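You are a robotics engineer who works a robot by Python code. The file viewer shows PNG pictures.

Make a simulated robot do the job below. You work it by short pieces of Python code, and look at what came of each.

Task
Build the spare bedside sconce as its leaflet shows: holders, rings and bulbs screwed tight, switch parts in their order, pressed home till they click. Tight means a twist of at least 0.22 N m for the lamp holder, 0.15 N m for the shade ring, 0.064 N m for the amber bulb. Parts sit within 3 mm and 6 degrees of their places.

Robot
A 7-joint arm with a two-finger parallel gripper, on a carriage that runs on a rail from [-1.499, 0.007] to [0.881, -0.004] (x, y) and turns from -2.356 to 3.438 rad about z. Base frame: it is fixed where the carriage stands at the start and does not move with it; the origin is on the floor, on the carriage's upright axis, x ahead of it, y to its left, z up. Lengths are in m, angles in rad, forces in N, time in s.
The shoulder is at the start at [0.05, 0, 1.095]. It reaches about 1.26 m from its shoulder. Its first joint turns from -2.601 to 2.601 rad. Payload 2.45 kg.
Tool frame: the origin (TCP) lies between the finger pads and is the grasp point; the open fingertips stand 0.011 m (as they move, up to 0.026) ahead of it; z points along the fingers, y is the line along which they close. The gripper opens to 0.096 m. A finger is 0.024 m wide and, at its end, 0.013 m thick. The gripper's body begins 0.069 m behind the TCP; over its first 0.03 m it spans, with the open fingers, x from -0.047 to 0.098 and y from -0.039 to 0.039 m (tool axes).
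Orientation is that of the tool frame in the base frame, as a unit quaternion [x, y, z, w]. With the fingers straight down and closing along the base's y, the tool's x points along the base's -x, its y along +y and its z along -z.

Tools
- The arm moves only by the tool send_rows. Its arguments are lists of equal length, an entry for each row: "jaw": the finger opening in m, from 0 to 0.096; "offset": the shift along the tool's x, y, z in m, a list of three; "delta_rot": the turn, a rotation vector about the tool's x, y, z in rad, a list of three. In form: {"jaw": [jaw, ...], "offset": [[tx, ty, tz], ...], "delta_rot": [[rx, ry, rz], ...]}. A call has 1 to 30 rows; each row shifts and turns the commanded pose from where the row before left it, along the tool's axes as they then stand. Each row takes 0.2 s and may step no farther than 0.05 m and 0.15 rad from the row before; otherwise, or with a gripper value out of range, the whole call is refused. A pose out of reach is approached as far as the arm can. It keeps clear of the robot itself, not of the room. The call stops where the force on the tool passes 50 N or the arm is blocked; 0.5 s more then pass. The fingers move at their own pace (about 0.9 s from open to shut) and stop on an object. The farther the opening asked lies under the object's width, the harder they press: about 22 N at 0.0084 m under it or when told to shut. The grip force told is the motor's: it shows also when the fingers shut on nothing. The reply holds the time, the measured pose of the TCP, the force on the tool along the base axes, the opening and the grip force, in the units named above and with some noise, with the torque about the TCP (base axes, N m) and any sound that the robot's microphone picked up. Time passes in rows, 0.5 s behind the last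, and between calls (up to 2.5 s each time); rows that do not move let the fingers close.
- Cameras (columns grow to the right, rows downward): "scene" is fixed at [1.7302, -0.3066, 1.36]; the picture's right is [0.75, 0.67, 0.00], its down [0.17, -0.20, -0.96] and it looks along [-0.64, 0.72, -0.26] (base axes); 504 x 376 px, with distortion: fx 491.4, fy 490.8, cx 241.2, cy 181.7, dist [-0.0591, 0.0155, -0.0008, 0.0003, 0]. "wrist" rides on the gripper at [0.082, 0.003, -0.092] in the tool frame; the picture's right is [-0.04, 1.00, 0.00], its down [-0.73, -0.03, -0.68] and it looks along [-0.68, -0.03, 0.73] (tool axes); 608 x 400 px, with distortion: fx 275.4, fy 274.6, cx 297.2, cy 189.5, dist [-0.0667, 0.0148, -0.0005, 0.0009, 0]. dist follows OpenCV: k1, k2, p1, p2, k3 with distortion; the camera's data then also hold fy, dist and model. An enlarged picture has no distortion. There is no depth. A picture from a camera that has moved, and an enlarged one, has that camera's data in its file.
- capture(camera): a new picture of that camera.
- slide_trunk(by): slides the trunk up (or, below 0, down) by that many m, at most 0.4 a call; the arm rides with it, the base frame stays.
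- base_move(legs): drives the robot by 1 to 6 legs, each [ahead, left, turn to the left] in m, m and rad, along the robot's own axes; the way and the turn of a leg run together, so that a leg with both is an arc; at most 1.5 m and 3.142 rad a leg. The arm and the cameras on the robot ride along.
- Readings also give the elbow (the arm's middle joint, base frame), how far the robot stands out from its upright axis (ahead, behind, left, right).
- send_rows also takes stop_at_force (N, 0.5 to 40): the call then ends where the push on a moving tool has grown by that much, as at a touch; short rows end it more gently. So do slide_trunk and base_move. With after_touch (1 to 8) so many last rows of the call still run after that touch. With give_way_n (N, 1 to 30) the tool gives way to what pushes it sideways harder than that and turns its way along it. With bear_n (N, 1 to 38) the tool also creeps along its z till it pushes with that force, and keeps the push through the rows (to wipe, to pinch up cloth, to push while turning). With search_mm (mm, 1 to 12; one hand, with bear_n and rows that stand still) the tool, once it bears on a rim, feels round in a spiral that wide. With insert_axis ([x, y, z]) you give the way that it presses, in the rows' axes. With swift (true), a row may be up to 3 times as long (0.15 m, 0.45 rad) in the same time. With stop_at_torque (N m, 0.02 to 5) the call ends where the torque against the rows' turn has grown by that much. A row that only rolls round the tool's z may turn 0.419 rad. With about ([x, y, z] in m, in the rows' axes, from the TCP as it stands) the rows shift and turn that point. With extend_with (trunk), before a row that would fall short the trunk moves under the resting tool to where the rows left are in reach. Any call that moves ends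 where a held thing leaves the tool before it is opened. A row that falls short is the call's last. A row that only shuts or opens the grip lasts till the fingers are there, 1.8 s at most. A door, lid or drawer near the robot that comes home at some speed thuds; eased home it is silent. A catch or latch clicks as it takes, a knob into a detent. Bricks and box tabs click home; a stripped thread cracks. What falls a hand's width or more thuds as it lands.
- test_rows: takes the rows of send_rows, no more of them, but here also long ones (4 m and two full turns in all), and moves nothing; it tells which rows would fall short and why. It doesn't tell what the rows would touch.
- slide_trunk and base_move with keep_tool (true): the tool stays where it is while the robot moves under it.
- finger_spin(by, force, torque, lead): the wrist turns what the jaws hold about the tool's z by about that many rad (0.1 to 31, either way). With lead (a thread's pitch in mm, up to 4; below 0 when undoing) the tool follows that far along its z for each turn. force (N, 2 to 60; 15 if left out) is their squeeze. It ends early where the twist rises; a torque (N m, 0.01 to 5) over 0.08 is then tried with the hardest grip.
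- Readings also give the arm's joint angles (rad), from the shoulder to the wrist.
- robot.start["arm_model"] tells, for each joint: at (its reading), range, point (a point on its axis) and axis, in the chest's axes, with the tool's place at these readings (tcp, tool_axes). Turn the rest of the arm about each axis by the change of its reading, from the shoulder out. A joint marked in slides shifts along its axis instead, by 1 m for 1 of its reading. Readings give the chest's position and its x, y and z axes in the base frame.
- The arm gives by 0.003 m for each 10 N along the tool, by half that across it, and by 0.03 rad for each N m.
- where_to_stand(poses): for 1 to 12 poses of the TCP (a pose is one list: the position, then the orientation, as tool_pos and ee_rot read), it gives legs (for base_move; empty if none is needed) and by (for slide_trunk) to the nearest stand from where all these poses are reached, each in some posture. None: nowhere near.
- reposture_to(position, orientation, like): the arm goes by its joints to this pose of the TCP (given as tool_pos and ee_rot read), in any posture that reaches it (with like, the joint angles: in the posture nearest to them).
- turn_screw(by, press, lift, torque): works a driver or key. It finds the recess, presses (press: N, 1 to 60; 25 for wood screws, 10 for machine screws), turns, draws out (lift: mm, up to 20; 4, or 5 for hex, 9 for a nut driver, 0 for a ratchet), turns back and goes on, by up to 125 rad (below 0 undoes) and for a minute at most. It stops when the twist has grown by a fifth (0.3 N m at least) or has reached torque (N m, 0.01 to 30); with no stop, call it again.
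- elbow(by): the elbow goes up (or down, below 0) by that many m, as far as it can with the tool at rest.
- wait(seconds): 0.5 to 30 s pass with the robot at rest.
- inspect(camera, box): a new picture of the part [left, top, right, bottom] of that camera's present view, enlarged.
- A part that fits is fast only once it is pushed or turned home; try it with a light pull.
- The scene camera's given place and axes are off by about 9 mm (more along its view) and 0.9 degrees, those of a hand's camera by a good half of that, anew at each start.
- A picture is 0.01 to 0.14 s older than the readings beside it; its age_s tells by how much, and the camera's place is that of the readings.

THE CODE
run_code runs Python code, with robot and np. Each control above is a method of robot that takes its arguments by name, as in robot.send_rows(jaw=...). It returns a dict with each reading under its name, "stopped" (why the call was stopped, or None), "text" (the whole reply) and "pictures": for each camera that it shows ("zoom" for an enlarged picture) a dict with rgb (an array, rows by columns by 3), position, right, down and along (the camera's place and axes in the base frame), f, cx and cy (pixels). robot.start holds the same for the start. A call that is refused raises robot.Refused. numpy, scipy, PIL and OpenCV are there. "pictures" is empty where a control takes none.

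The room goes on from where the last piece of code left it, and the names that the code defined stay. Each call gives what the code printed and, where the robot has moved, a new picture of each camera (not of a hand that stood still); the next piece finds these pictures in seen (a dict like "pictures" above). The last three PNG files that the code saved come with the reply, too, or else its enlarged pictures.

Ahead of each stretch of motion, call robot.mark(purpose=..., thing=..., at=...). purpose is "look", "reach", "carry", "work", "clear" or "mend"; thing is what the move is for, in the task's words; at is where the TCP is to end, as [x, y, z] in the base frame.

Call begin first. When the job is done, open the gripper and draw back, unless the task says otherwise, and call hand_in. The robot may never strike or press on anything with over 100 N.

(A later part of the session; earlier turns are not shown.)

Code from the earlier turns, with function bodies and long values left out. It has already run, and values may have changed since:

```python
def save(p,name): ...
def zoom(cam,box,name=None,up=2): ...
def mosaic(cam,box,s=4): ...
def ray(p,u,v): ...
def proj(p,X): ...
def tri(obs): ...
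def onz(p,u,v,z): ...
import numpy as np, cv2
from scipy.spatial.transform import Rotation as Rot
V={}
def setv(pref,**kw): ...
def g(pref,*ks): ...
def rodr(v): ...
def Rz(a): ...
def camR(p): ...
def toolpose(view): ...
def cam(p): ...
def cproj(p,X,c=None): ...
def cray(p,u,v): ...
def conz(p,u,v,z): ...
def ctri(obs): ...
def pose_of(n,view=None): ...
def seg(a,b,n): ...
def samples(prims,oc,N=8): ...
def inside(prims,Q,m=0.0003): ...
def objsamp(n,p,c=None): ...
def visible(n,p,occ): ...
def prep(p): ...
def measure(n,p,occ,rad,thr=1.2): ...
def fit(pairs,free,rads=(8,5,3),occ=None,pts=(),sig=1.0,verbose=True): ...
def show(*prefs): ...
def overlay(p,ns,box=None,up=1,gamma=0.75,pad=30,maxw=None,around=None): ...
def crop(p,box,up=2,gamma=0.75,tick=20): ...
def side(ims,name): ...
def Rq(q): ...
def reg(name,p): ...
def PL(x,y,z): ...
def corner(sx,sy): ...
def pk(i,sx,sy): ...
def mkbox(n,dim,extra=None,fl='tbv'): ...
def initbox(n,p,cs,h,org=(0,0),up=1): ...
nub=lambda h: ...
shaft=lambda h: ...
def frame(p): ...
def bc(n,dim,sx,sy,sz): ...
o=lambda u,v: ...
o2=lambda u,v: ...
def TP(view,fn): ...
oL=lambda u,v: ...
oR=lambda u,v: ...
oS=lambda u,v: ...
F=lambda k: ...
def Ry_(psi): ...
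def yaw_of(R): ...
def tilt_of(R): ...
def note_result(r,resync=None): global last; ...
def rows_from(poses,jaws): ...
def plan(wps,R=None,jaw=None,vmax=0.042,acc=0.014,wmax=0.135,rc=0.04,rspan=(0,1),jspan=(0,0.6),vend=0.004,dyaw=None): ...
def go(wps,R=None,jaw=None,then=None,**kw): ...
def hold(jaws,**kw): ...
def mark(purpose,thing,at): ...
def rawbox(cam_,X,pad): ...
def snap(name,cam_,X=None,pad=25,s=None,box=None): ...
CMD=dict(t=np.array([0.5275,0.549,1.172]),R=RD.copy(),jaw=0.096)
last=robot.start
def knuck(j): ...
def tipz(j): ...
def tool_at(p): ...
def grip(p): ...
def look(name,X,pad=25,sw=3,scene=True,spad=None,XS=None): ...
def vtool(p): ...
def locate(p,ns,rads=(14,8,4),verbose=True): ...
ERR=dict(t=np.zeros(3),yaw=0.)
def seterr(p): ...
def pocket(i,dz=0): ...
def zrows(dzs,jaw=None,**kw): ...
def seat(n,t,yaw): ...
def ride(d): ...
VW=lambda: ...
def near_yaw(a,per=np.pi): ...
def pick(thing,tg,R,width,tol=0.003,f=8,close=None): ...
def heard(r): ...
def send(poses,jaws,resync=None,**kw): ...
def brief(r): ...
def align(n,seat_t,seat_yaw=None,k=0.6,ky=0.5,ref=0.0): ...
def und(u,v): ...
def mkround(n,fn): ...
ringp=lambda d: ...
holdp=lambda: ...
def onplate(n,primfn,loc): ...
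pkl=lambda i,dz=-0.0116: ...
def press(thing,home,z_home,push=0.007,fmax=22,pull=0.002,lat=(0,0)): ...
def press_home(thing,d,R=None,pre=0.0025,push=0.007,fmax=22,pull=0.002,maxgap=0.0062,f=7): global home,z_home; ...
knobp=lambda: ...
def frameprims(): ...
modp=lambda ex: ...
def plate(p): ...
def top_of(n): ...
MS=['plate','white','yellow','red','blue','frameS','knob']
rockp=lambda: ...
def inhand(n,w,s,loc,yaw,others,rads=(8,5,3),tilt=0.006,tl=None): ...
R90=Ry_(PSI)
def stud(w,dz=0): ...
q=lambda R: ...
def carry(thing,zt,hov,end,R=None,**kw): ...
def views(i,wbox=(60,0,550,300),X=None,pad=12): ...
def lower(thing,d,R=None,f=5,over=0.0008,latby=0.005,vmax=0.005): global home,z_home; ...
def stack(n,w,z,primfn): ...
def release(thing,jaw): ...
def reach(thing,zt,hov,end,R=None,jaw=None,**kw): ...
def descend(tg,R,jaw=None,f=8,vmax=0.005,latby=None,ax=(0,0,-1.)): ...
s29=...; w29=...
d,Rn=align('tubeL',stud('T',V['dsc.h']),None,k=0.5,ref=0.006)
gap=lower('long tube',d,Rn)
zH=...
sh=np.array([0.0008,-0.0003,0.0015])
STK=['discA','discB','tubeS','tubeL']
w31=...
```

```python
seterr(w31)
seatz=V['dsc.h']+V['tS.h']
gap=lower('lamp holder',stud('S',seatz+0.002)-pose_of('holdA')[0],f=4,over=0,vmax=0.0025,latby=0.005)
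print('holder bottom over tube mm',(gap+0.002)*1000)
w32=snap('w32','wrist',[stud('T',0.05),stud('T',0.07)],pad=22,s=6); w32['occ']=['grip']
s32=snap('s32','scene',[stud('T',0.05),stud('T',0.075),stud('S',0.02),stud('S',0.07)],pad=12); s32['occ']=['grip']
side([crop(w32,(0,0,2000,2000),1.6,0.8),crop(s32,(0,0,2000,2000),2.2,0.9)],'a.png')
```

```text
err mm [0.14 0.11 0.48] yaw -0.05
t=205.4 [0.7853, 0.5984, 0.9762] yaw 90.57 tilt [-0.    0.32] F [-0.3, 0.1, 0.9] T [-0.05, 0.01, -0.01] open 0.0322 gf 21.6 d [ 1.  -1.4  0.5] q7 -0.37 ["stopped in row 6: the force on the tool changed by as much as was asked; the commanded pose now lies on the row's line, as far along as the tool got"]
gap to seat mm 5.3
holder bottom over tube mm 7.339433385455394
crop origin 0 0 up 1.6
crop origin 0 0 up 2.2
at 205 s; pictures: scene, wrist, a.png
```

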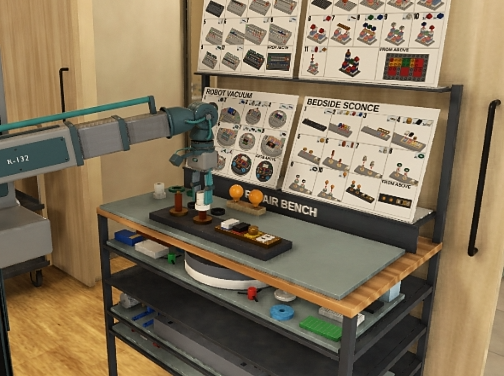

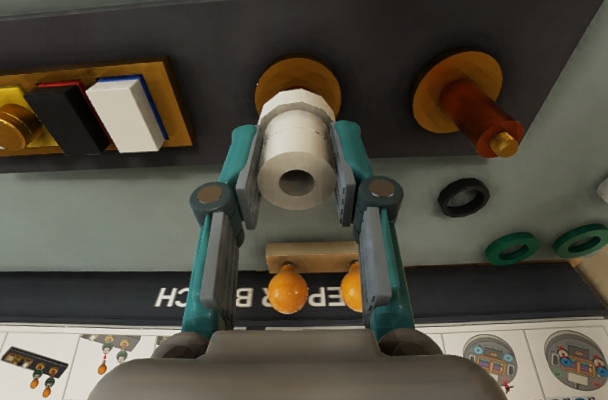

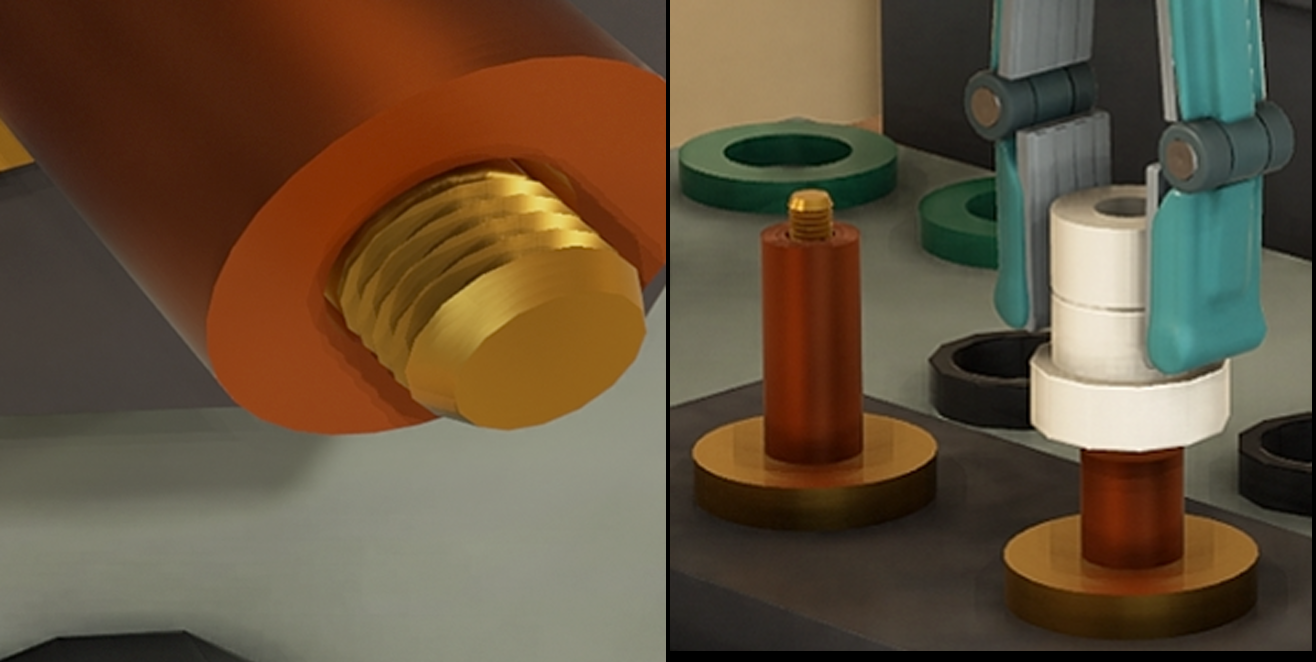

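```python
a=cproj(w32,stud('T',0.063)); b=cproj(w32,stud('T',0.064)); print('px per mm',np.linalg.norm(a-b)*1.6)
mark('work','lamp holder',CMD['t']-[0,0,0.007])
r=zrows([-0.001])
r=robot.finger_spin(by=6.3,force=15,torque=0.3,lead=1.5); print(r['text']); note_result(r,False)
```

```text
px per mm 16.13108522904546
t=205.8 [0.7853, 0.5984, 0.9762] yaw 90.57 tilt [0.16 0.16] F [0.5, 0.0, 1.5] T [-0.03, 0.02, 0.0] open 0.0322 gf 21.5 d [ 1.  -1.4  1.5] q7 -0.37 []
time: 232.2
tool_pos: [0.7843, 0.6, 0.9743]
ee_rot: [-0.706, 0.708, 0.003, 0.004]
force: [-0.1, 0.7, 0.5]
mean force: [-0.1, 0.15, 0.05]
ft_torque: [-0.02, 0.02, 0.0]
opening: 0.0484
gripper_force: 0.1
joint angles: [-1.21, 1.719, 0.094, 0.094, 0.002, -1.709, -0.36]
elbow: [0.7468, 0.5052, 1.1755]
trunk travel left (down, up): [-0.6, 0.11]
robot x, y, heading: [0.5028, -0.0043, 0.003]
stands out: [0.585, 2.216, 0.648, 0.218]
chest position: [0.507, -0.002, 1.0954]
chest axes: [[1.0, -0.0017, 0.0], [0.0017, 1.0, 0.0], [0.0, 0.0, 1.0]]
fingers rolled: 6.301
strokes: 4
t=232.2 [0.7843, 0.6, 0.9743] yaw 89.84 tilt [0.08 0.57] F [-0.1, 0.7, 0.5] T [-0.02, 0.02, 0.0] open 0.0484 gf 0.1 d [ 0.   0.2 -0.4] q7 -0.36 ['mean force: [-0.1, 0.15, 0.05]', 'fingers rolled: 6.301', 'strokes: 4']
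at 232 s; pictures: scene, wrist
```

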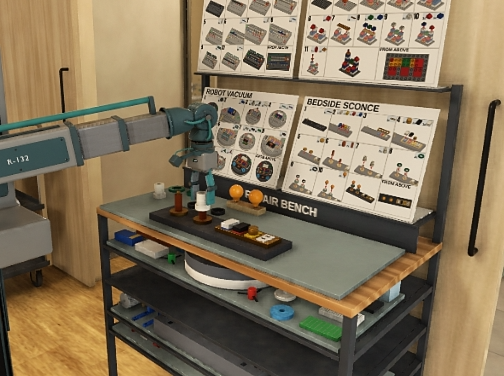

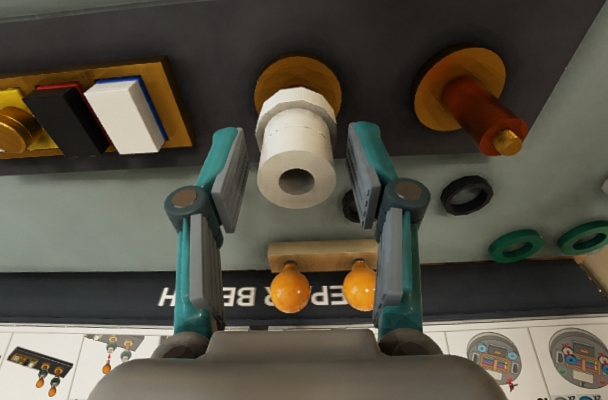

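```python
def standing(n,views_,w_,z0,others=(),rads=(6,4,3)):
    X=stud(w_,z0); setv(n,x=(X[0],0.001),y=(X[1],0.001),z=(X[2],0.003),yaw=0,rx=(0,0.03),ry=(0,0.03))
    fit([(p,[n]) for p in views_],[n+'.x',n+'.y',n+'.z',n+'.rx',n+'.ry'],rads=rads,occ=list(others))
    print(n,'off axis',((pose_of(n)[0]-stud(w_,0))*1000).round(2),'tilt',np.degrees(g(n,'rx','ry')).round(2))
s32['read']=(np.array([0.7846,0.5995,0.9762]),R90)
standing('holdA',[s32],'S',seatz+0.007)
w33,s33=views(33,(60,0,560,250))
w33['occ']+=STK+['holdA']; locate(w33,MS+['discB','tubeL','ringA'])
standing('holdA',[s33,w33],'S',seatz+0.0055); print('seat',seatz)
side([overlay(w33,['holdA'],maxw=450),overlay(s33,['holdA','tubeS'],maxw=450)],'a.png')
```

```text
s32/s: holdA(55,0.18) 
holdA off axis [ 0.02 -0.24 40.47] tilt [-0.42  0.33]
w33/w: plate(38,0.31) frameS(74,0.84) rockB(38,0.80) rockW(63,0.30) discB(56,0.78) tubeL(60,0.50) ringA(81,0.82) 
w33 fit [0.7847 0.6004 0.9743] yaw 89.93 [0.05 0.71] | pic [0.7831 0.6002 0.9739] 89.82 [0.16 0.55] | cmd [0.7843 0.5998 0.9747] 90.66 [-0. -0.]
s33/s: holdA(76,0.31) 
w33/w: holdA(92,0.43) 
holdA off axis [ 0.14 -0.25 38.96] tilt [-0.04  0.21]
seat 0.033437679900290854
at 232 s; pictures: a.png
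```

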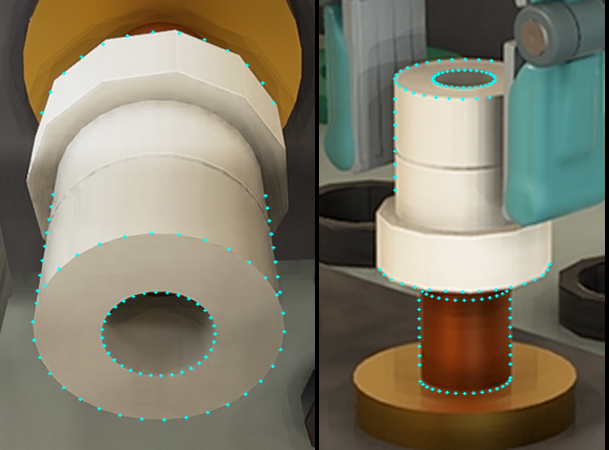

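```python
mark('work','lamp holder',[0.7844,0.600,0.9688])
r=robot.finger_spin(by=29,force=15,torque=0.3,lead=1.5); note_result(r,True)
w34,s34=views(34,(60,0,560,250))
w34['occ']+=STK+['holdA']; locate(w34,MS+['discB','tubeL','ringA'])
standing('holdA',[s34,w34],'S',seatz+0.0003)
side([overlay(w34,['holdA']+MS,box=(0,0,2000,2000),maxw=900),overlay(s34,['holdA','tubeS','plate'],maxw=500)],'a.png')
```

```text
t=291.7 [0.7847, 0.5994, 0.9696] yaw -80.67 tilt [-0.18 -0.75] F [-0.2, -0.5, 0.3] T [-0.02, 0.0, -0.03] open 0.0484 gf 0.1 d [0. 0. 0.] q7 2.62 ['mean force: [-0.23, -0.31, -0.04]', 'fingers rolled: 18.675', 'strokes: 7']
w34/w: plate(27,0.52) yellow(8,0.68) frameS(87,1.01) knob(8,0.30) rockB(55,1.23) rockW(63,0.45) discB(56,0.90) tubeL(55,0.36) 
w34 fit [0.7845 0.5987 0.97  ] yaw -80.62 [-0.14 -0.56] | pic [0.7847 0.5983 0.9716] -80.66 [-0.21 -0.64] | cmd [0.7847 0.5994 0.9696] -80.67 [-0.18 -0.75]
s34/s: holdA(79,0.29) 
w34/w: holdA(94,0.38) 
holdA off axis [ 0.02  0.03 34.42] tilt [ 0.03 -0.18]
at 292 s; pictures: scene, wrist, a.png
```

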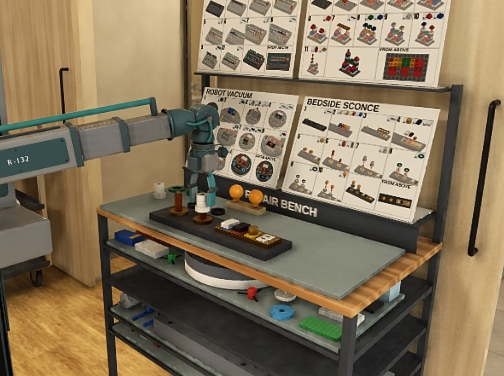

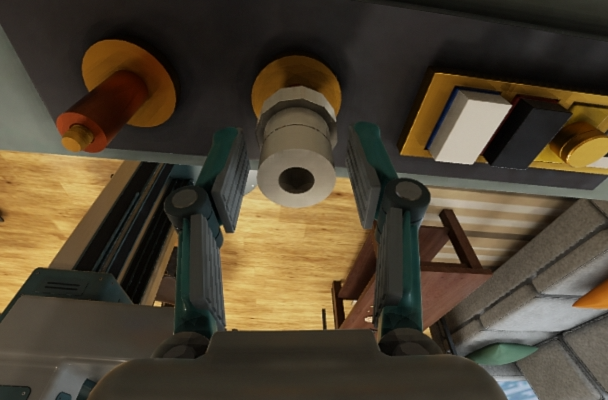

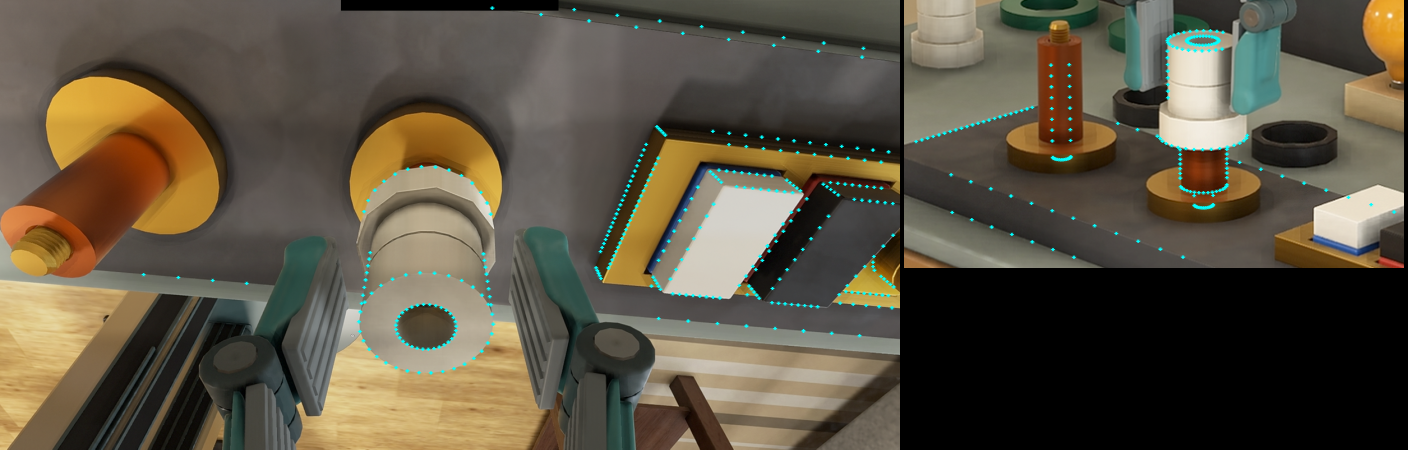

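```python
mark('work','lamp holder',[0.7844,0.600,0.9688])
r=robot.finger_spin(by=12,force=15,torque=0.3,lead=1.5); note_result(r,True); print(r['stopped'])
w35,s35=views(35,(60,0,560,250))
w35['occ']+=STK+['holdA']; locate(w35,MS+['discB','tubeL','ringA'])
standing('holdA',[s35,w35],'S',seatz+0.0003)
side([overlay(w35,['holdA']+MS,box=(0,0,2000,2000),maxw=900),overlay(s35,['holdA','tubeS','plate'],maxw=500)],'a.png')
```

```text
t=310.7 [0.7842, 0.5993, 0.9695] yaw 74.22 tilt [-0.18 -0.14] F [-0.4, -0.9, -0.2] T [0.0, 0.01, 0.01] open 0.0484 gf 0.1 d [0. 0. 0.] q7 -0.09 ['mean force: [-0.35, 0.17, 0.01]', 'fingers rolled: 0.314', 'strokes: 2', 'stopped: the twist at the wrist rose to the torque asked for']
the twist at the wrist rose to the torque asked for
w35/w: plate(33,0.39) white(2,0.81) yellow(7,0.55) frameS(77,1.04) knob(22,1.14) rockB(57,0.92) rockW(52,0.50) discB(41,1.05) tubeL(60,0.61) ringA(95,0.77) 
w35 fit [0.7846 0.5993 0.9699] yaw 74.33 [-0.22 -0.06] | pic [0.7841 0.6005 0.9708] 74.33 [-0.12 -0.19] | cmd [0.7842 0.5993 0.9695] 74.22 [-0.18 -0.14]
s35/s: holdA(54,0.31) 
w35/w: holdA(94,0.42) 
holdA off axis [ 0.1  -0.21 34.35] tilt [-0.07  0.2 ]
at 311 s; pictures: scene, wrist, a.png
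```

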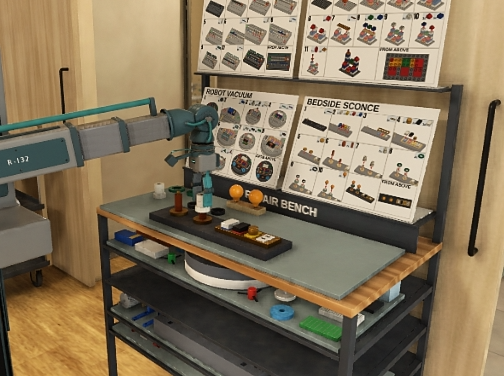

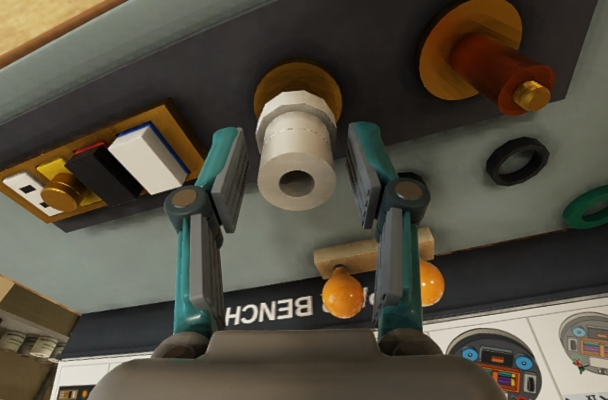

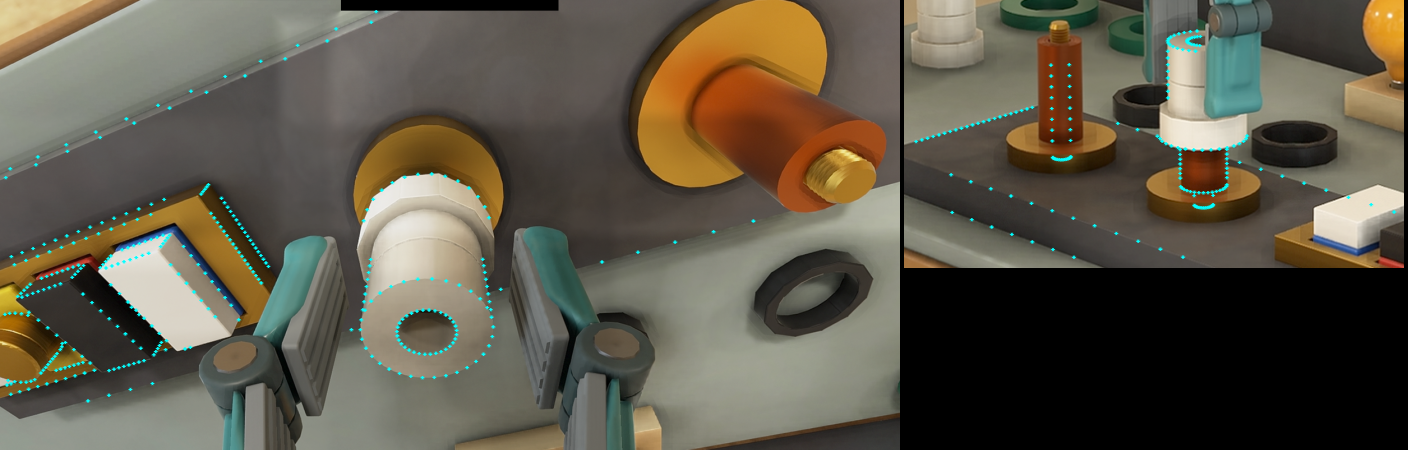

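```python
def resync(p,k=0.5):
    t,R=toolpose(p); ps=yaw_of(R); rv=Rot.from_matrix(R@Ry_(ps).T).as_rotvec()
    CMD['t']=t.copy(); CMD['R']=rodr(rv*k)@Ry_(ps); CMD['jaw']=last['opening']; ERR['t']=np.zeros(3); ERR['yaw']=0
resync(w35,0.8)
setv('zs',hS=0.03435,hT=0.0603)
holdS=lambda:[('cyl',0,0,V['hd.rb'],0,V['hd.hb'],'b'),('cyl',0,0,V['hd.r'],V['hd.hb'],V['hd.h'],'tv'),('circ',0,0,V['hd.ri'],V['hd.h'])]
stack('holdA','S',lambda:V['zs.hS'],holdS); STK.append('holdA')
t_=np.array([V['holdB.x'],V['holdB.y'],zH+0.040])
mark('clear','lamp holder',CMD['t']+[0,0,0.045])
reach('second lamp holder',1.028,t_,[t_[0],t_[1],zH],R=R90,jaw=0.05,rc=0.022)
w36=snap('w36','wrist',box=[0,0,608,300],s=3); w36['occ']=['grip']
locate(w36,['holdB','ringA','greenA','greenB']); seterr(w36)
side([overlay(w36,['holdB','ringA','greenA','greenB'],box=(0,0,2000,2000),maxw=700)],'a.png')
```

```text
17 rows
t=314.7 [0.4648, 0.7048, 0.9559] yaw 90.16 tilt [ 0.24 -0.08] F [-0.5, 0.7, 0.2] T [0.01, 0.02, 0.02] open 0.05 gf 0.1 d [ 0.1 -0.6 -0.6] q7 0.13 []
w36/w: holdB(92,0.30) ringA(94,0.90) greenA(36,0.36) greenB(74,0.29) 
w36 fit [0.4645 0.7049 0.9564] yaw 90.26 [ 0.33 -0.19] | pic [0.4648 0.7059 0.9571] 90.39 [ 0.27 -0.12] | cmd [0.4647 0.7054 0.9565] 90.62 [-0. -0.]
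err mm [-0.21 -0.48 -0.09] yaw -0.35
at 315 s; pictures: scene, wrist, a.png
```

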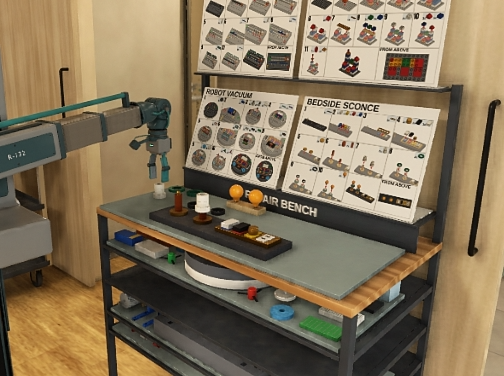

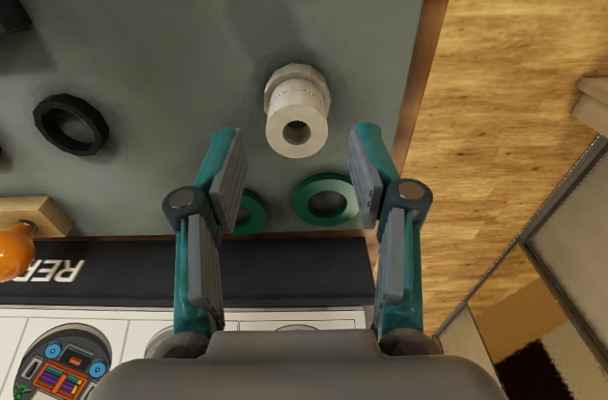

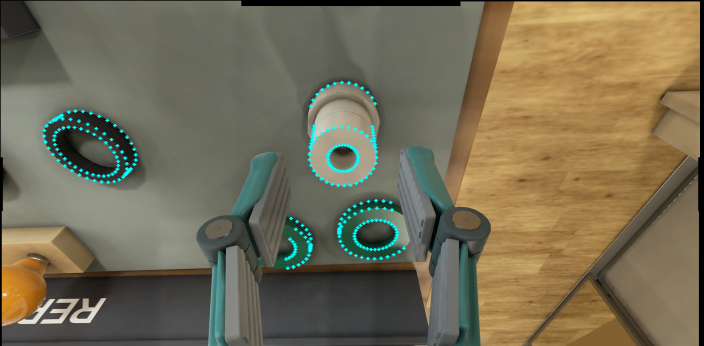

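```python
if pick('second lamp holder',np.array([V['holdB.x'],V['holdB.y'],zH]),R90,0.033):
    off=zH-V['mat.z']
    hov=stud('T',V['plate.hT']+0.006+off)
    mark('carry','second lamp holder',stud('T',0.0663+off))
    go([CMD['t']+[0,0,0.10],[hov[0],hov[1],1.036],hov],rc=0.03)
    w37,s37=views(37,(0,0,608,300))
    ST=MS+['discB','tubeL','holdA','ringA','ringB','greenA','greenB']
    inhand('holdB',w37,s37,(0,0,off),0,ST,tilt=0.01)
    print('part - axis',(pose_of('holdB')[0]-stud('T',V['plate.hT']))*1000)
    side([overlay(w37,ST+['holdB'],box=(0,0,2000,2000),maxw=900),overlay(s37,['plate','discB','tubeL','holdB'],around=['holdB','tubeL'],maxw=450)],'a.png')
```

```text
t=316.9 [0.466, 0.7059, 0.9158] yaw 90.65 tilt [ 0.16 -0.16] F [-0.9, -0.3, 0.6] T [0.0, -0.02, -0.02] open 0.05 gf 0.0 d [ 1.1  0.1 -0.8] q7 0.12 []
t=317.6 [0.466, 0.706, 0.9158] yaw 90.65 tilt [ 0.16 -0.16] F [-0.6, 0.0, 0.4] T [0.0, -0.01, -0.01] open 0.0327 gf 22.0 d [ 1.1  0.2 -0.8] q7 0.12 ['mean force: [0.13, -0.01, 0.1]']
15 rows
t=321.1 [0.6848, 0.5993, 1.009] yaw 90.65 tilt [ 0.16 -0.16] F [0.8, -0.4, -0.6] T [-0.02, 0.01, -0.02] open 0.0327 gf 21.9 d [ 0.3  0.4 -0.8] q7 -0.22 []
w37/w: plate(65,0.34) frameS(64,1.31) rockB(6,0.10) rockW(48,0.43) discB(51,0.32) tubeL(22,1.26) holdA(94,0.26) ringB(4,0.51) greenA(50,0.24) greenB(95,0.31) 
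w37 fit [0.6841 0.5987 1.0094] yaw 90.81 [ 0.25 -0.09] | pic [0.6829 0.5992 1.0089] 90.74 [ 0.25 -0.06] | cmd [0.6845 0.5989 1.0098] 90.97 [ 0. -0.]
w37/w: holdB(70,0.45) 
s37/s: holdB(56,0.31) 
holdB: x=684.23(0.10) y=598.83(0.09) z=964.77(0.08) yaw=0.00(0.86) rx=-0.13(0.11) ry=-0.10(0.13)
in tool frame [-0.17  0.09 44.65]
part - axis [-0.3095 -0.0585  5.6429]
at 321 s; pictures: scene, wrist, a.png
```

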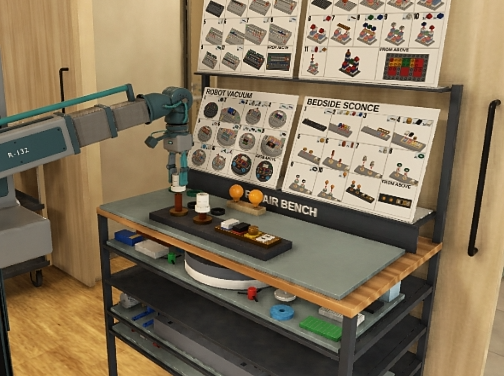

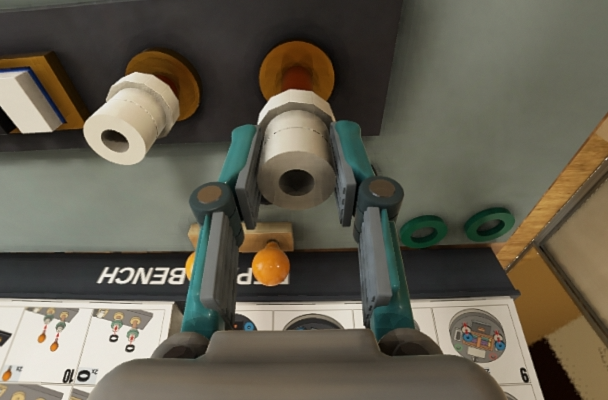

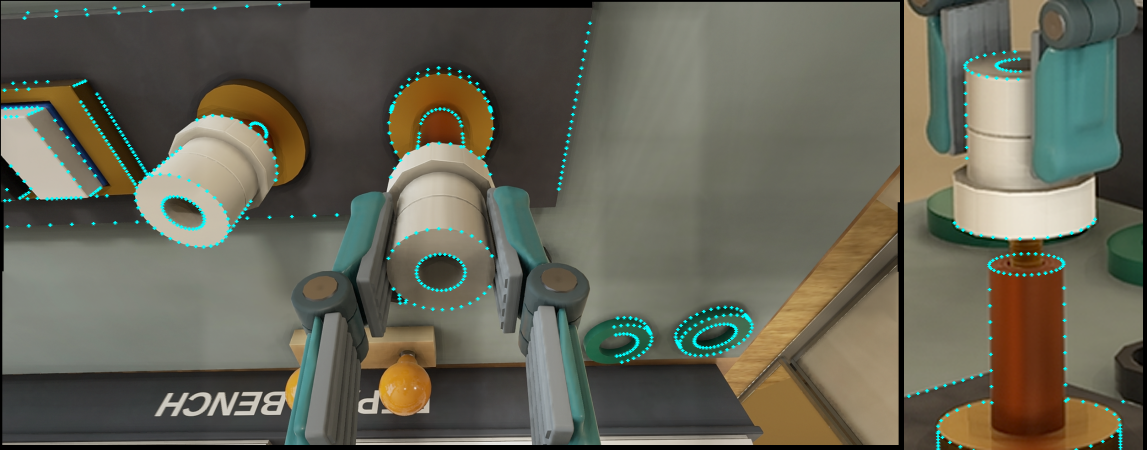

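```python
seterr(w37)
gap=lower('second lamp holder',stud('T',0.0663)-pose_of('holdB')[0],f=4,over=0.0014,vmax=0.0025,latby=0.004)
if abs(gap)<0.0015:
    mark('work','second lamp holder',CMD['t']-[0,0,0.006])
    if last['force'][2]<1.0: zrows([-0.001])
    r=robot.finger_spin(by=31,force=15,torque=0.3,lead=1.5); note_result(r,True)
    w38,s38=views(38,(60,0,560,250))
    w38['occ']+=STK+['holdB']; locate(w38,MS+['holdA'])
    standing('holdB',[s38,w38],'T',0.0663-0.0045)
    side([overlay(w38,['holdB','holdA']+MS,box=(0,0,2000,2000),maxw=700),overlay(s38,['holdB','tubeL','holdA'],maxw=400)],'a.png')
```

```text
err mm [-0.41 -0.16 -0.41] yaw -0.15
t=322.6 [0.685, 0.5984, 1.0016] yaw 90.65 tilt [ 0.16 -0.16] F [0.1, 0.3, 0.6] T [-0.01, 0.02, -0.01] open 0.0327 gf 21.5 d [ 0.2 -0.5 -0.4] q7 -0.22 ["stopped in row 4: the force on the tool changed by as much as was asked; the commanded pose now lies on the row's line, as far along as the tool got"]
gap to seat mm -0.5
t=323.0 [0.685, 0.5984, 1.0016] yaw 90.65 tilt [ 0.16 -0.16] F [-0.2, -0.1, 1.3] T [0.0, 0.0, 0.0] open 0.0327 gf 21.8 d [ 0.2 -0.5  0.6] q7 -0.22 []
t=382.0 [0.6856, 0.5987, 0.9978] yaw -69.23 tilt [-0.63  0.3 ] F [0.7, 0.4, 0.2] T [-0.04, 0.02, -0.01] open 0.049 gf 0.2 d [0. 0. 0.] q7 2.57 ['mean force: [-0.04, 0.04, -0.03]', 'fingers rolled: 18.5', 'strokes: 7']
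w38/w: plate(53,0.39) frameS(57,1.29) rockB(17,1.06) rockW(54,0.45) holdA(77,0.18) 
w38 fit [0.6849 0.5985 0.998 ] yaw -69.29 [-0.65  0.35] | pic [0.6857 0.5985 0.9982] -69.24 [-0.64  0.34] | cmd [0.6856 0.5987 0.9978] -69.23 [-0.63  0.3 ]
s38/s: holdB(84,0.26) 
w38/w: holdB(91,0.43) 
holdB off axis [ 0.03  0.09 61.92] tilt [0.1  0.06]
at 382 s; pictures: scene, wrist, a.png
```

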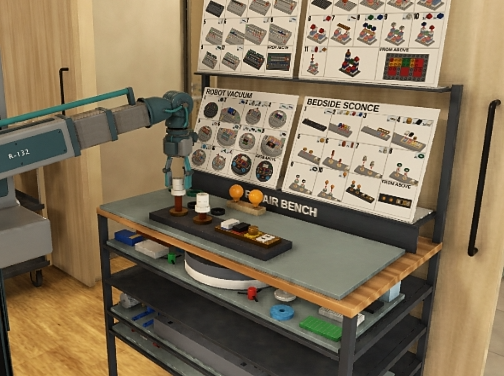

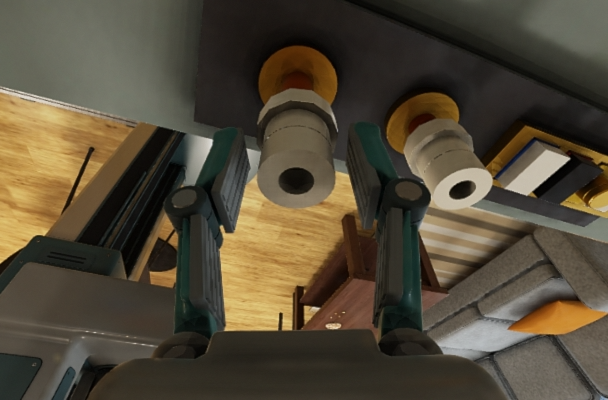

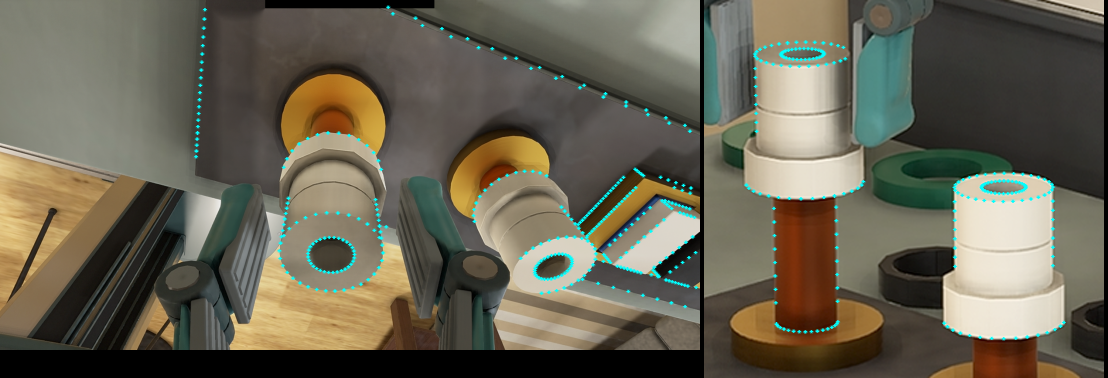

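```python
mark('work','second lamp holder',[0.6845,0.5989,0.996])
r=robot.finger_spin(by=14,force=15,torque=0.3,lead=1.5); note_result(r,True)
w39,s39=views(39,(0,0,608,280))
w39['occ']+=STK+['holdB']; locate(w39,MS+['holdA','ringA','ringB','greenA','greenB'])
standing('holdB',[s39,w39],'T',0.0603)
side([overlay(w39,['holdB','holdA']+MS,box=(0,0,2000,2000),maxw=700),overlay(s39,['holdB','tubeL','holdA'],maxw=400)],'a.png')
```

```text
t=423.6 [0.6847, 0.5977, 0.998] yaw 66.90 tilt [-0.48  0.1 ] F [0.6, -0.2, -0.3] T [-0.01, -0.02, -0.01] open 0.0484 gf 0.1 d [0. 0. 0.] q7 0.19 ['mean force: [-0.07, -0.06, 0.08]', 'fingers rolled: 6.65', 'strokes: 5', 'stopped: the twist at the wrist rose to the torque asked for']
w39/w: plate(67,0.38) white(14,0.46) yellow(7,0.06) frameS(116,0.87) knob(35,0.56) rockB(54,0.49) rockW(60,0.44) holdA(52,0.17) ringA(43,0.82) ringB(36,0.56) greenA(93,0.37) greenB(52,0.53) 
w39 fit [0.6847 0.599  0.9972] yaw 66.94 [-0.39  0.03] | pic [0.6842 0.5992 0.9983] 66.99 [-0.36 -0.03] | cmd [0.6847 0.5977 0.998 ] 66.90 [-0.48  0.1 ]
s39/s: holdB(45,0.25) 
w39/w: holdB(92,0.33) 
holdB off axis [-0.05  0.01 60.35] tilt [-0.06  0.02]
at 424 s; pictures: scene, wrist, a.png
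```

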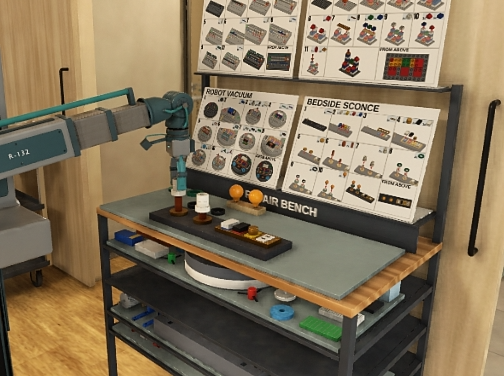

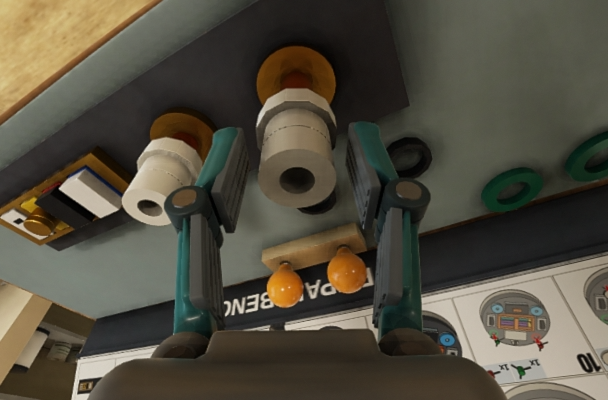

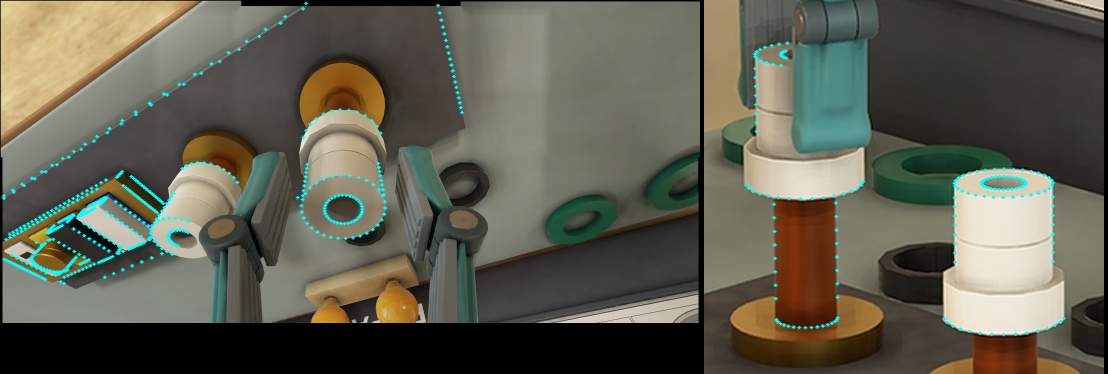

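```python
resync(w39,0.9)
V['zs.hT']=0.06035; stack('holdB','T',lambda:V['zs.hT'],holdS); STK.append('holdB')
zG=V['mat.z']+0.0018+tipz(0.0585); t_=np.array([V['greenA.x'],V['greenA.y'],zG+0.026]); RG=Ry_(np.radians(72))
mark('reach','green ring',[t_[0],t_[1],zG])
go([[CMD['t'][0],CMD['t'][1],1.052],[t_[0]+0.005,t_[1]-0.008,1.0],t_],R=RG,jaw=0.072,rc=0.018,rspan=(0.2,0.85),jspan=(0.25,1))
w40=snap('w40','wrist',box=[0,0,608,300],s=3); w40['occ']=['grip']
locate(w40,['greenA','greenB']); seterr(w40)
side([overlay(w40,['greenA','greenB'],box=(0,0,2000,2000),maxw=700)],'a.png')
```

```text
16 rows
t=427.3 [0.5271, 0.8105, 0.9236] yaw 72.02 tilt [-0.12 -0.23] F [0.0, 0.3, -0.6] T [0.02, -0.02, -0.04] open 0.0715 gf 0.1 d [ 0.7 -1.1  0.8] q7 0.35 []
w40/w: greenA(92,0.55) greenB(72,0.75) 
w40 fit [0.5262 0.8108 0.9231] yaw 72.21 [-0.04 -0.46] | pic [0.5255 0.811  0.9235] 72.19 [-0.29 -0.14] | cmd [0.5264 0.8116 0.9228] 72.00 [-0. -0.]
err mm [-0.28 -0.82  0.33] yaw 0.21
at 427 s; pictures: scene, wrist, a.png
```

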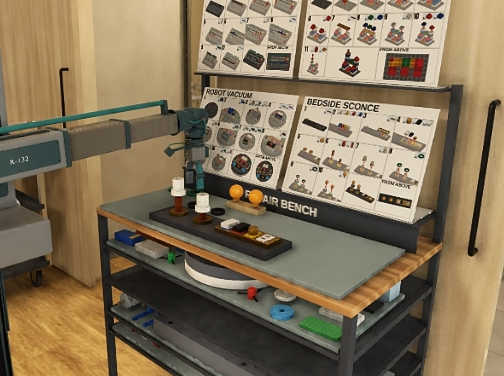

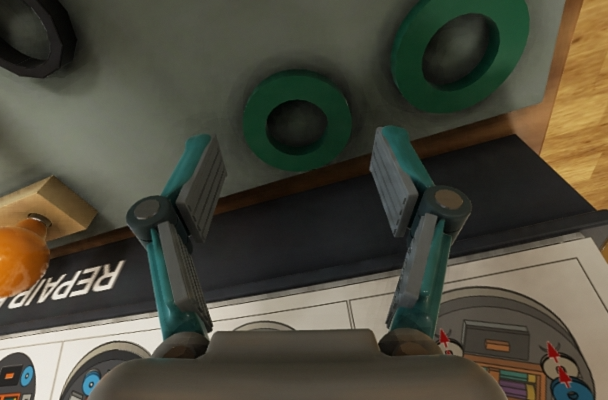

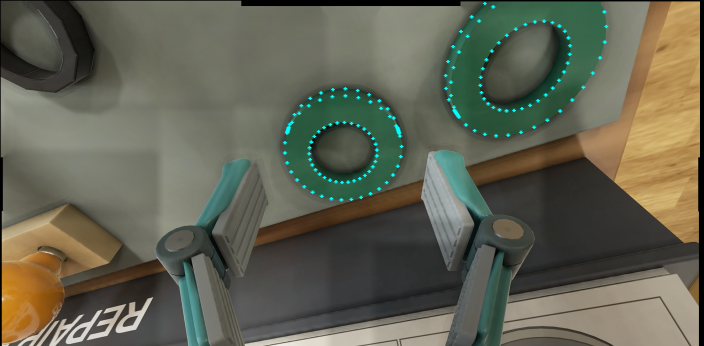

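```python
def htop(w): return V['zs.h'+w]+V['hd.h']
if pick('green ring',np.array([V['greenA.x'],V['greenA.y'],zG]),RG,0.0585):
    off=zG-V['mat.z']
    hov=stud('S',htop('S')+0.004+off)
    mark('carry','green ring',stud('S',V['zs.hS']+0.014+off))
    go([CMD['t']+[0,-0.006,0.13],[hov[0],hov[1],1.04],hov],R=R90,rc=0.033,rspan=(0.2,0.8))
    w41,s41=views(41,(0,0,608,300))
    ST=MS+STK+['ringA','ringB','greenB']
    inhand('greenA',w41,s41,(0,0,off),0,ST,tilt=0.01)
    print('part - axis',(pose_of('greenA')[0]-stud('S',htop('S')))*1000)
    side([overlay(w41,ST+['greenA'],box=(0,0,2000,2000),maxw=1000),overlay(s41,['plate','holdA','holdB','greenA'],around=['holdA','greenA'],maxw=500)],'a.png')
```

```text
t=429.0 [0.5264, 0.8114, 0.8973] yaw 72.02 tilt [-0.19 -0.13] F [-0.8, -0.6, -0.5] T [-0.01, 0.03, 0.02] open 0.0715 gf 0.0 d [-0.3 -1.   0.8] q7 0.35 []
t=429.7 [0.5265, 0.8114, 0.8974] yaw 71.77 tilt [-0.16  0.03] F [-0.6, -0.8, 0.6] T [-0.01, -0.03, 0.03] open 0.0576 gf 21.5 d [-0.2 -1.   0.9] q7 0.36 ['mean force: [-0.14, -0.05, 0.57]']
17 rows
t=433.7 [0.7842, 0.5991, 1.0008] yaw 90.65 tilt [0.08 0.08] F [0.2, -0.2, 0.0] T [-0.04, -0.03, -0.02] open 0.0576 gf 22.0 d [-0.2 -0.9 -0.3] q7 -0.37 []
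w41/w: plate(46,0.30) white(8,0.39) yellow(10,0.23) frameS(107,0.75) knob(48,0.95) rockB(63,0.68) rockW(63,0.41) discA(47,2.36) discB(55,0.45) tubeL(23,0.85) holdA(13,0.84) holdB(94,0.30) ringA(54,0.74) ringB(37,0.72) greenB(96,0.35) 
w41 fit [0.7848 0.6001 1.0008] yaw 90.65 [-0.01  0.06] | pic [0.7837 0.5998 0.9988] 90.68 [-0.04  0.03] | cmd [0.7844 0.6    1.0011] 90.62 [-0. -0.]
w41/w: greenA(85,0.52) 
s41/s: greenA(58,0.49) 
greenA: x=784.72(0.03) y=599.83(0.05) z=976.17(0.07) yaw=0.00(0.86) rx=0.48(0.13) ry=-0.15(0.17)
in tool frame [ 0.33  0.08 24.59]
part - axis [ 0.3047 -0.1317  4.0673]
at 434 s; pictures: scene, wrist, a.png
```

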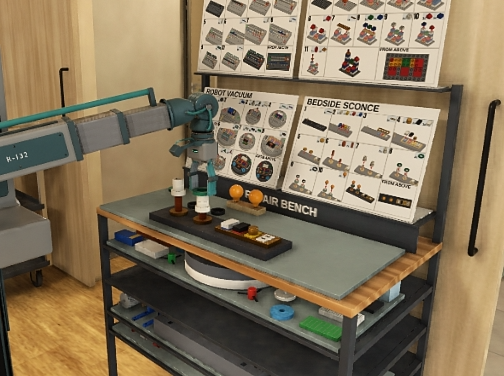

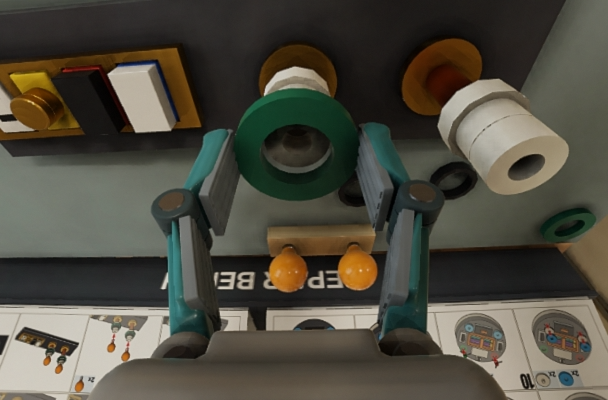

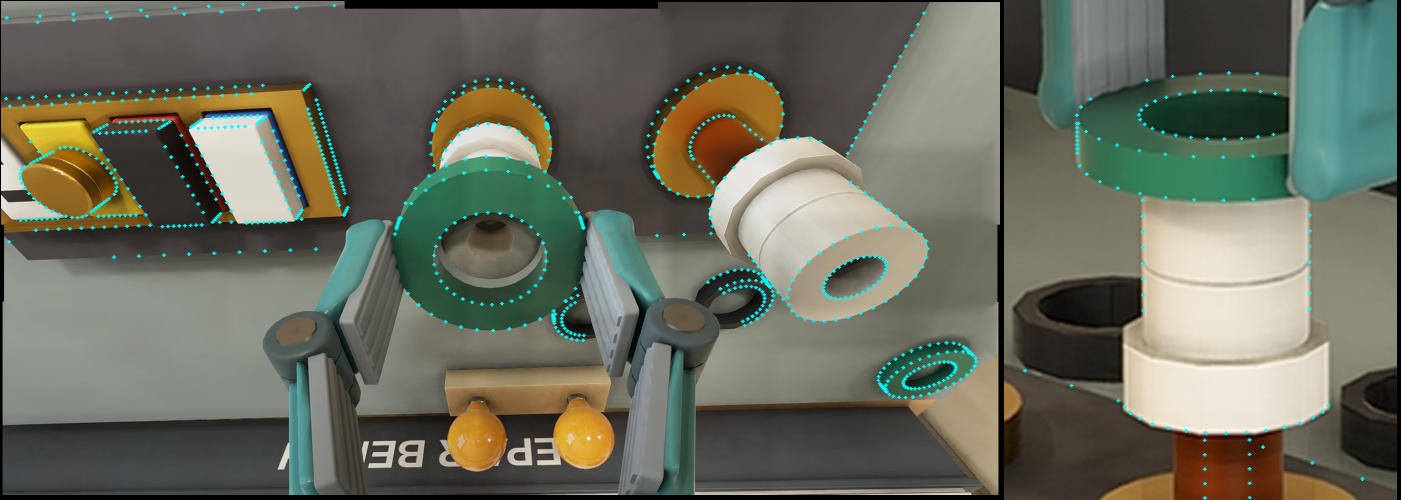

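```python
seterr(w41)
gap=lower('green ring',stud('S',V['zs.hS']+0.0138)-pose_of('greenA')[0],f=4,latby=0.003,vmax=0.004)
```

```text
err mm [ 0.38  0.18 -0.38] yaw 0.03
t=436.0 [0.7836, 0.5985, 0.9648] yaw 90.65 tilt [0.08 0.24] F [0.4, -0.9, 1.7] T [0.03, 0.03, -0.03] open 0.0574 gf 21.9 d [-0.5 -1.6  1.3] q7 -0.37 []
gap to seat mm 0.9
at 436 s; pictures: scene, wrist
```

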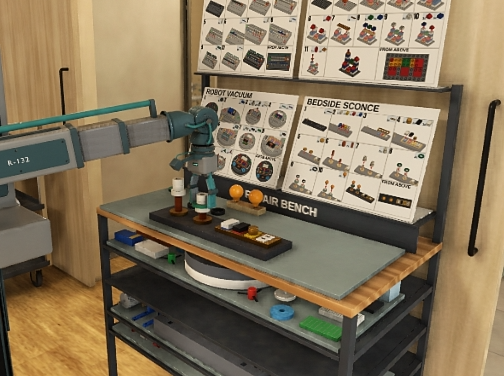

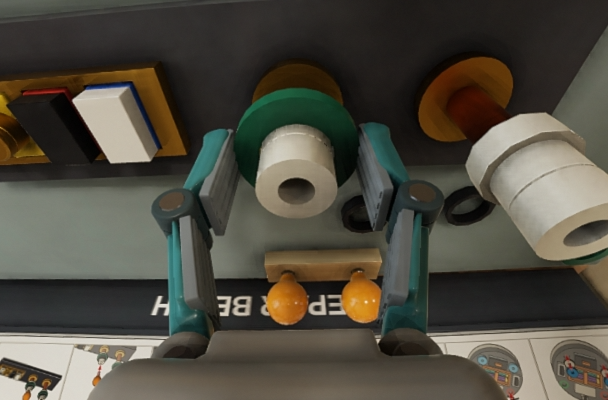

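```python
greenS=lambda:[('cyl',0,0,V['gr.r'],0,V['gr.h'],'tbv')]
stack('greenA','S',lambda:V['zs.hS']+0.014,greenS); STK.append('greenA')
release('green ring',0.073)
t_=np.array([V['greenB.x'],V['greenB.y'],zG+0.026])
mark('reach','second green ring',[t_[0],t_[1],zG])
go([[CMD['t'][0],CMD['t'][1],1.038],[0.62,0.70,1.038],[t_[0],t_[1],0.985],t_],R=R90,rc=0.028)
w42=snap('w42','wrist',box=[0,0,608,300],s=3); w42['occ']=['grip']
s42=snap('s42','scene',box=[160,165,225,230]); s42['occ']=['grip']; s42['twin']='w42'
locate(w42,['greenB']); seterr(w42)
side([overlay(w42,['greenB'],box=(0,0,2000,2000),maxw=700),overlay(s42,STK,box=(0,0,2000,2000),up=1.3)],'a.png')
```

```text
t=436.8 [0.7849, 0.5991, 0.9622] yaw 90.65 tilt [-0.08  0.24] F [-0.7, 0.2, 0.0] T [0.01, 0.03, 0.0] open 0.0725 gf 0.1 d [ 0.8 -1.  -1.3] q7 -0.37 ['mean force: [0.11, 0.21, 1.45]']
18 rows
t=440.9 [0.4424, 0.7988, 0.9225] yaw 90.65 tilt [-0.08  0.24] F [0.3, 0.2, -0.1] T [0.04, 0.0, -0.02] open 0.0725 gf 0.1 d [-0.3 -1.8 -0.3] q7 0.13 []
w42/w: greenB(91,0.30) 
w42 fit [0.4423 0.7993 0.922 ] yaw 90.61 [-0.08  0.12] | pic [0.4412 0.7985 0.9226] 90.61 [-0.09  0.13] | cmd [0.4427 0.8006 0.9228] 90.62 [-0. -0.]
err mm [-0.35 -1.3  -0.81] yaw -0.01
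at 441 s; pictures: scene, wrist, a.png
```

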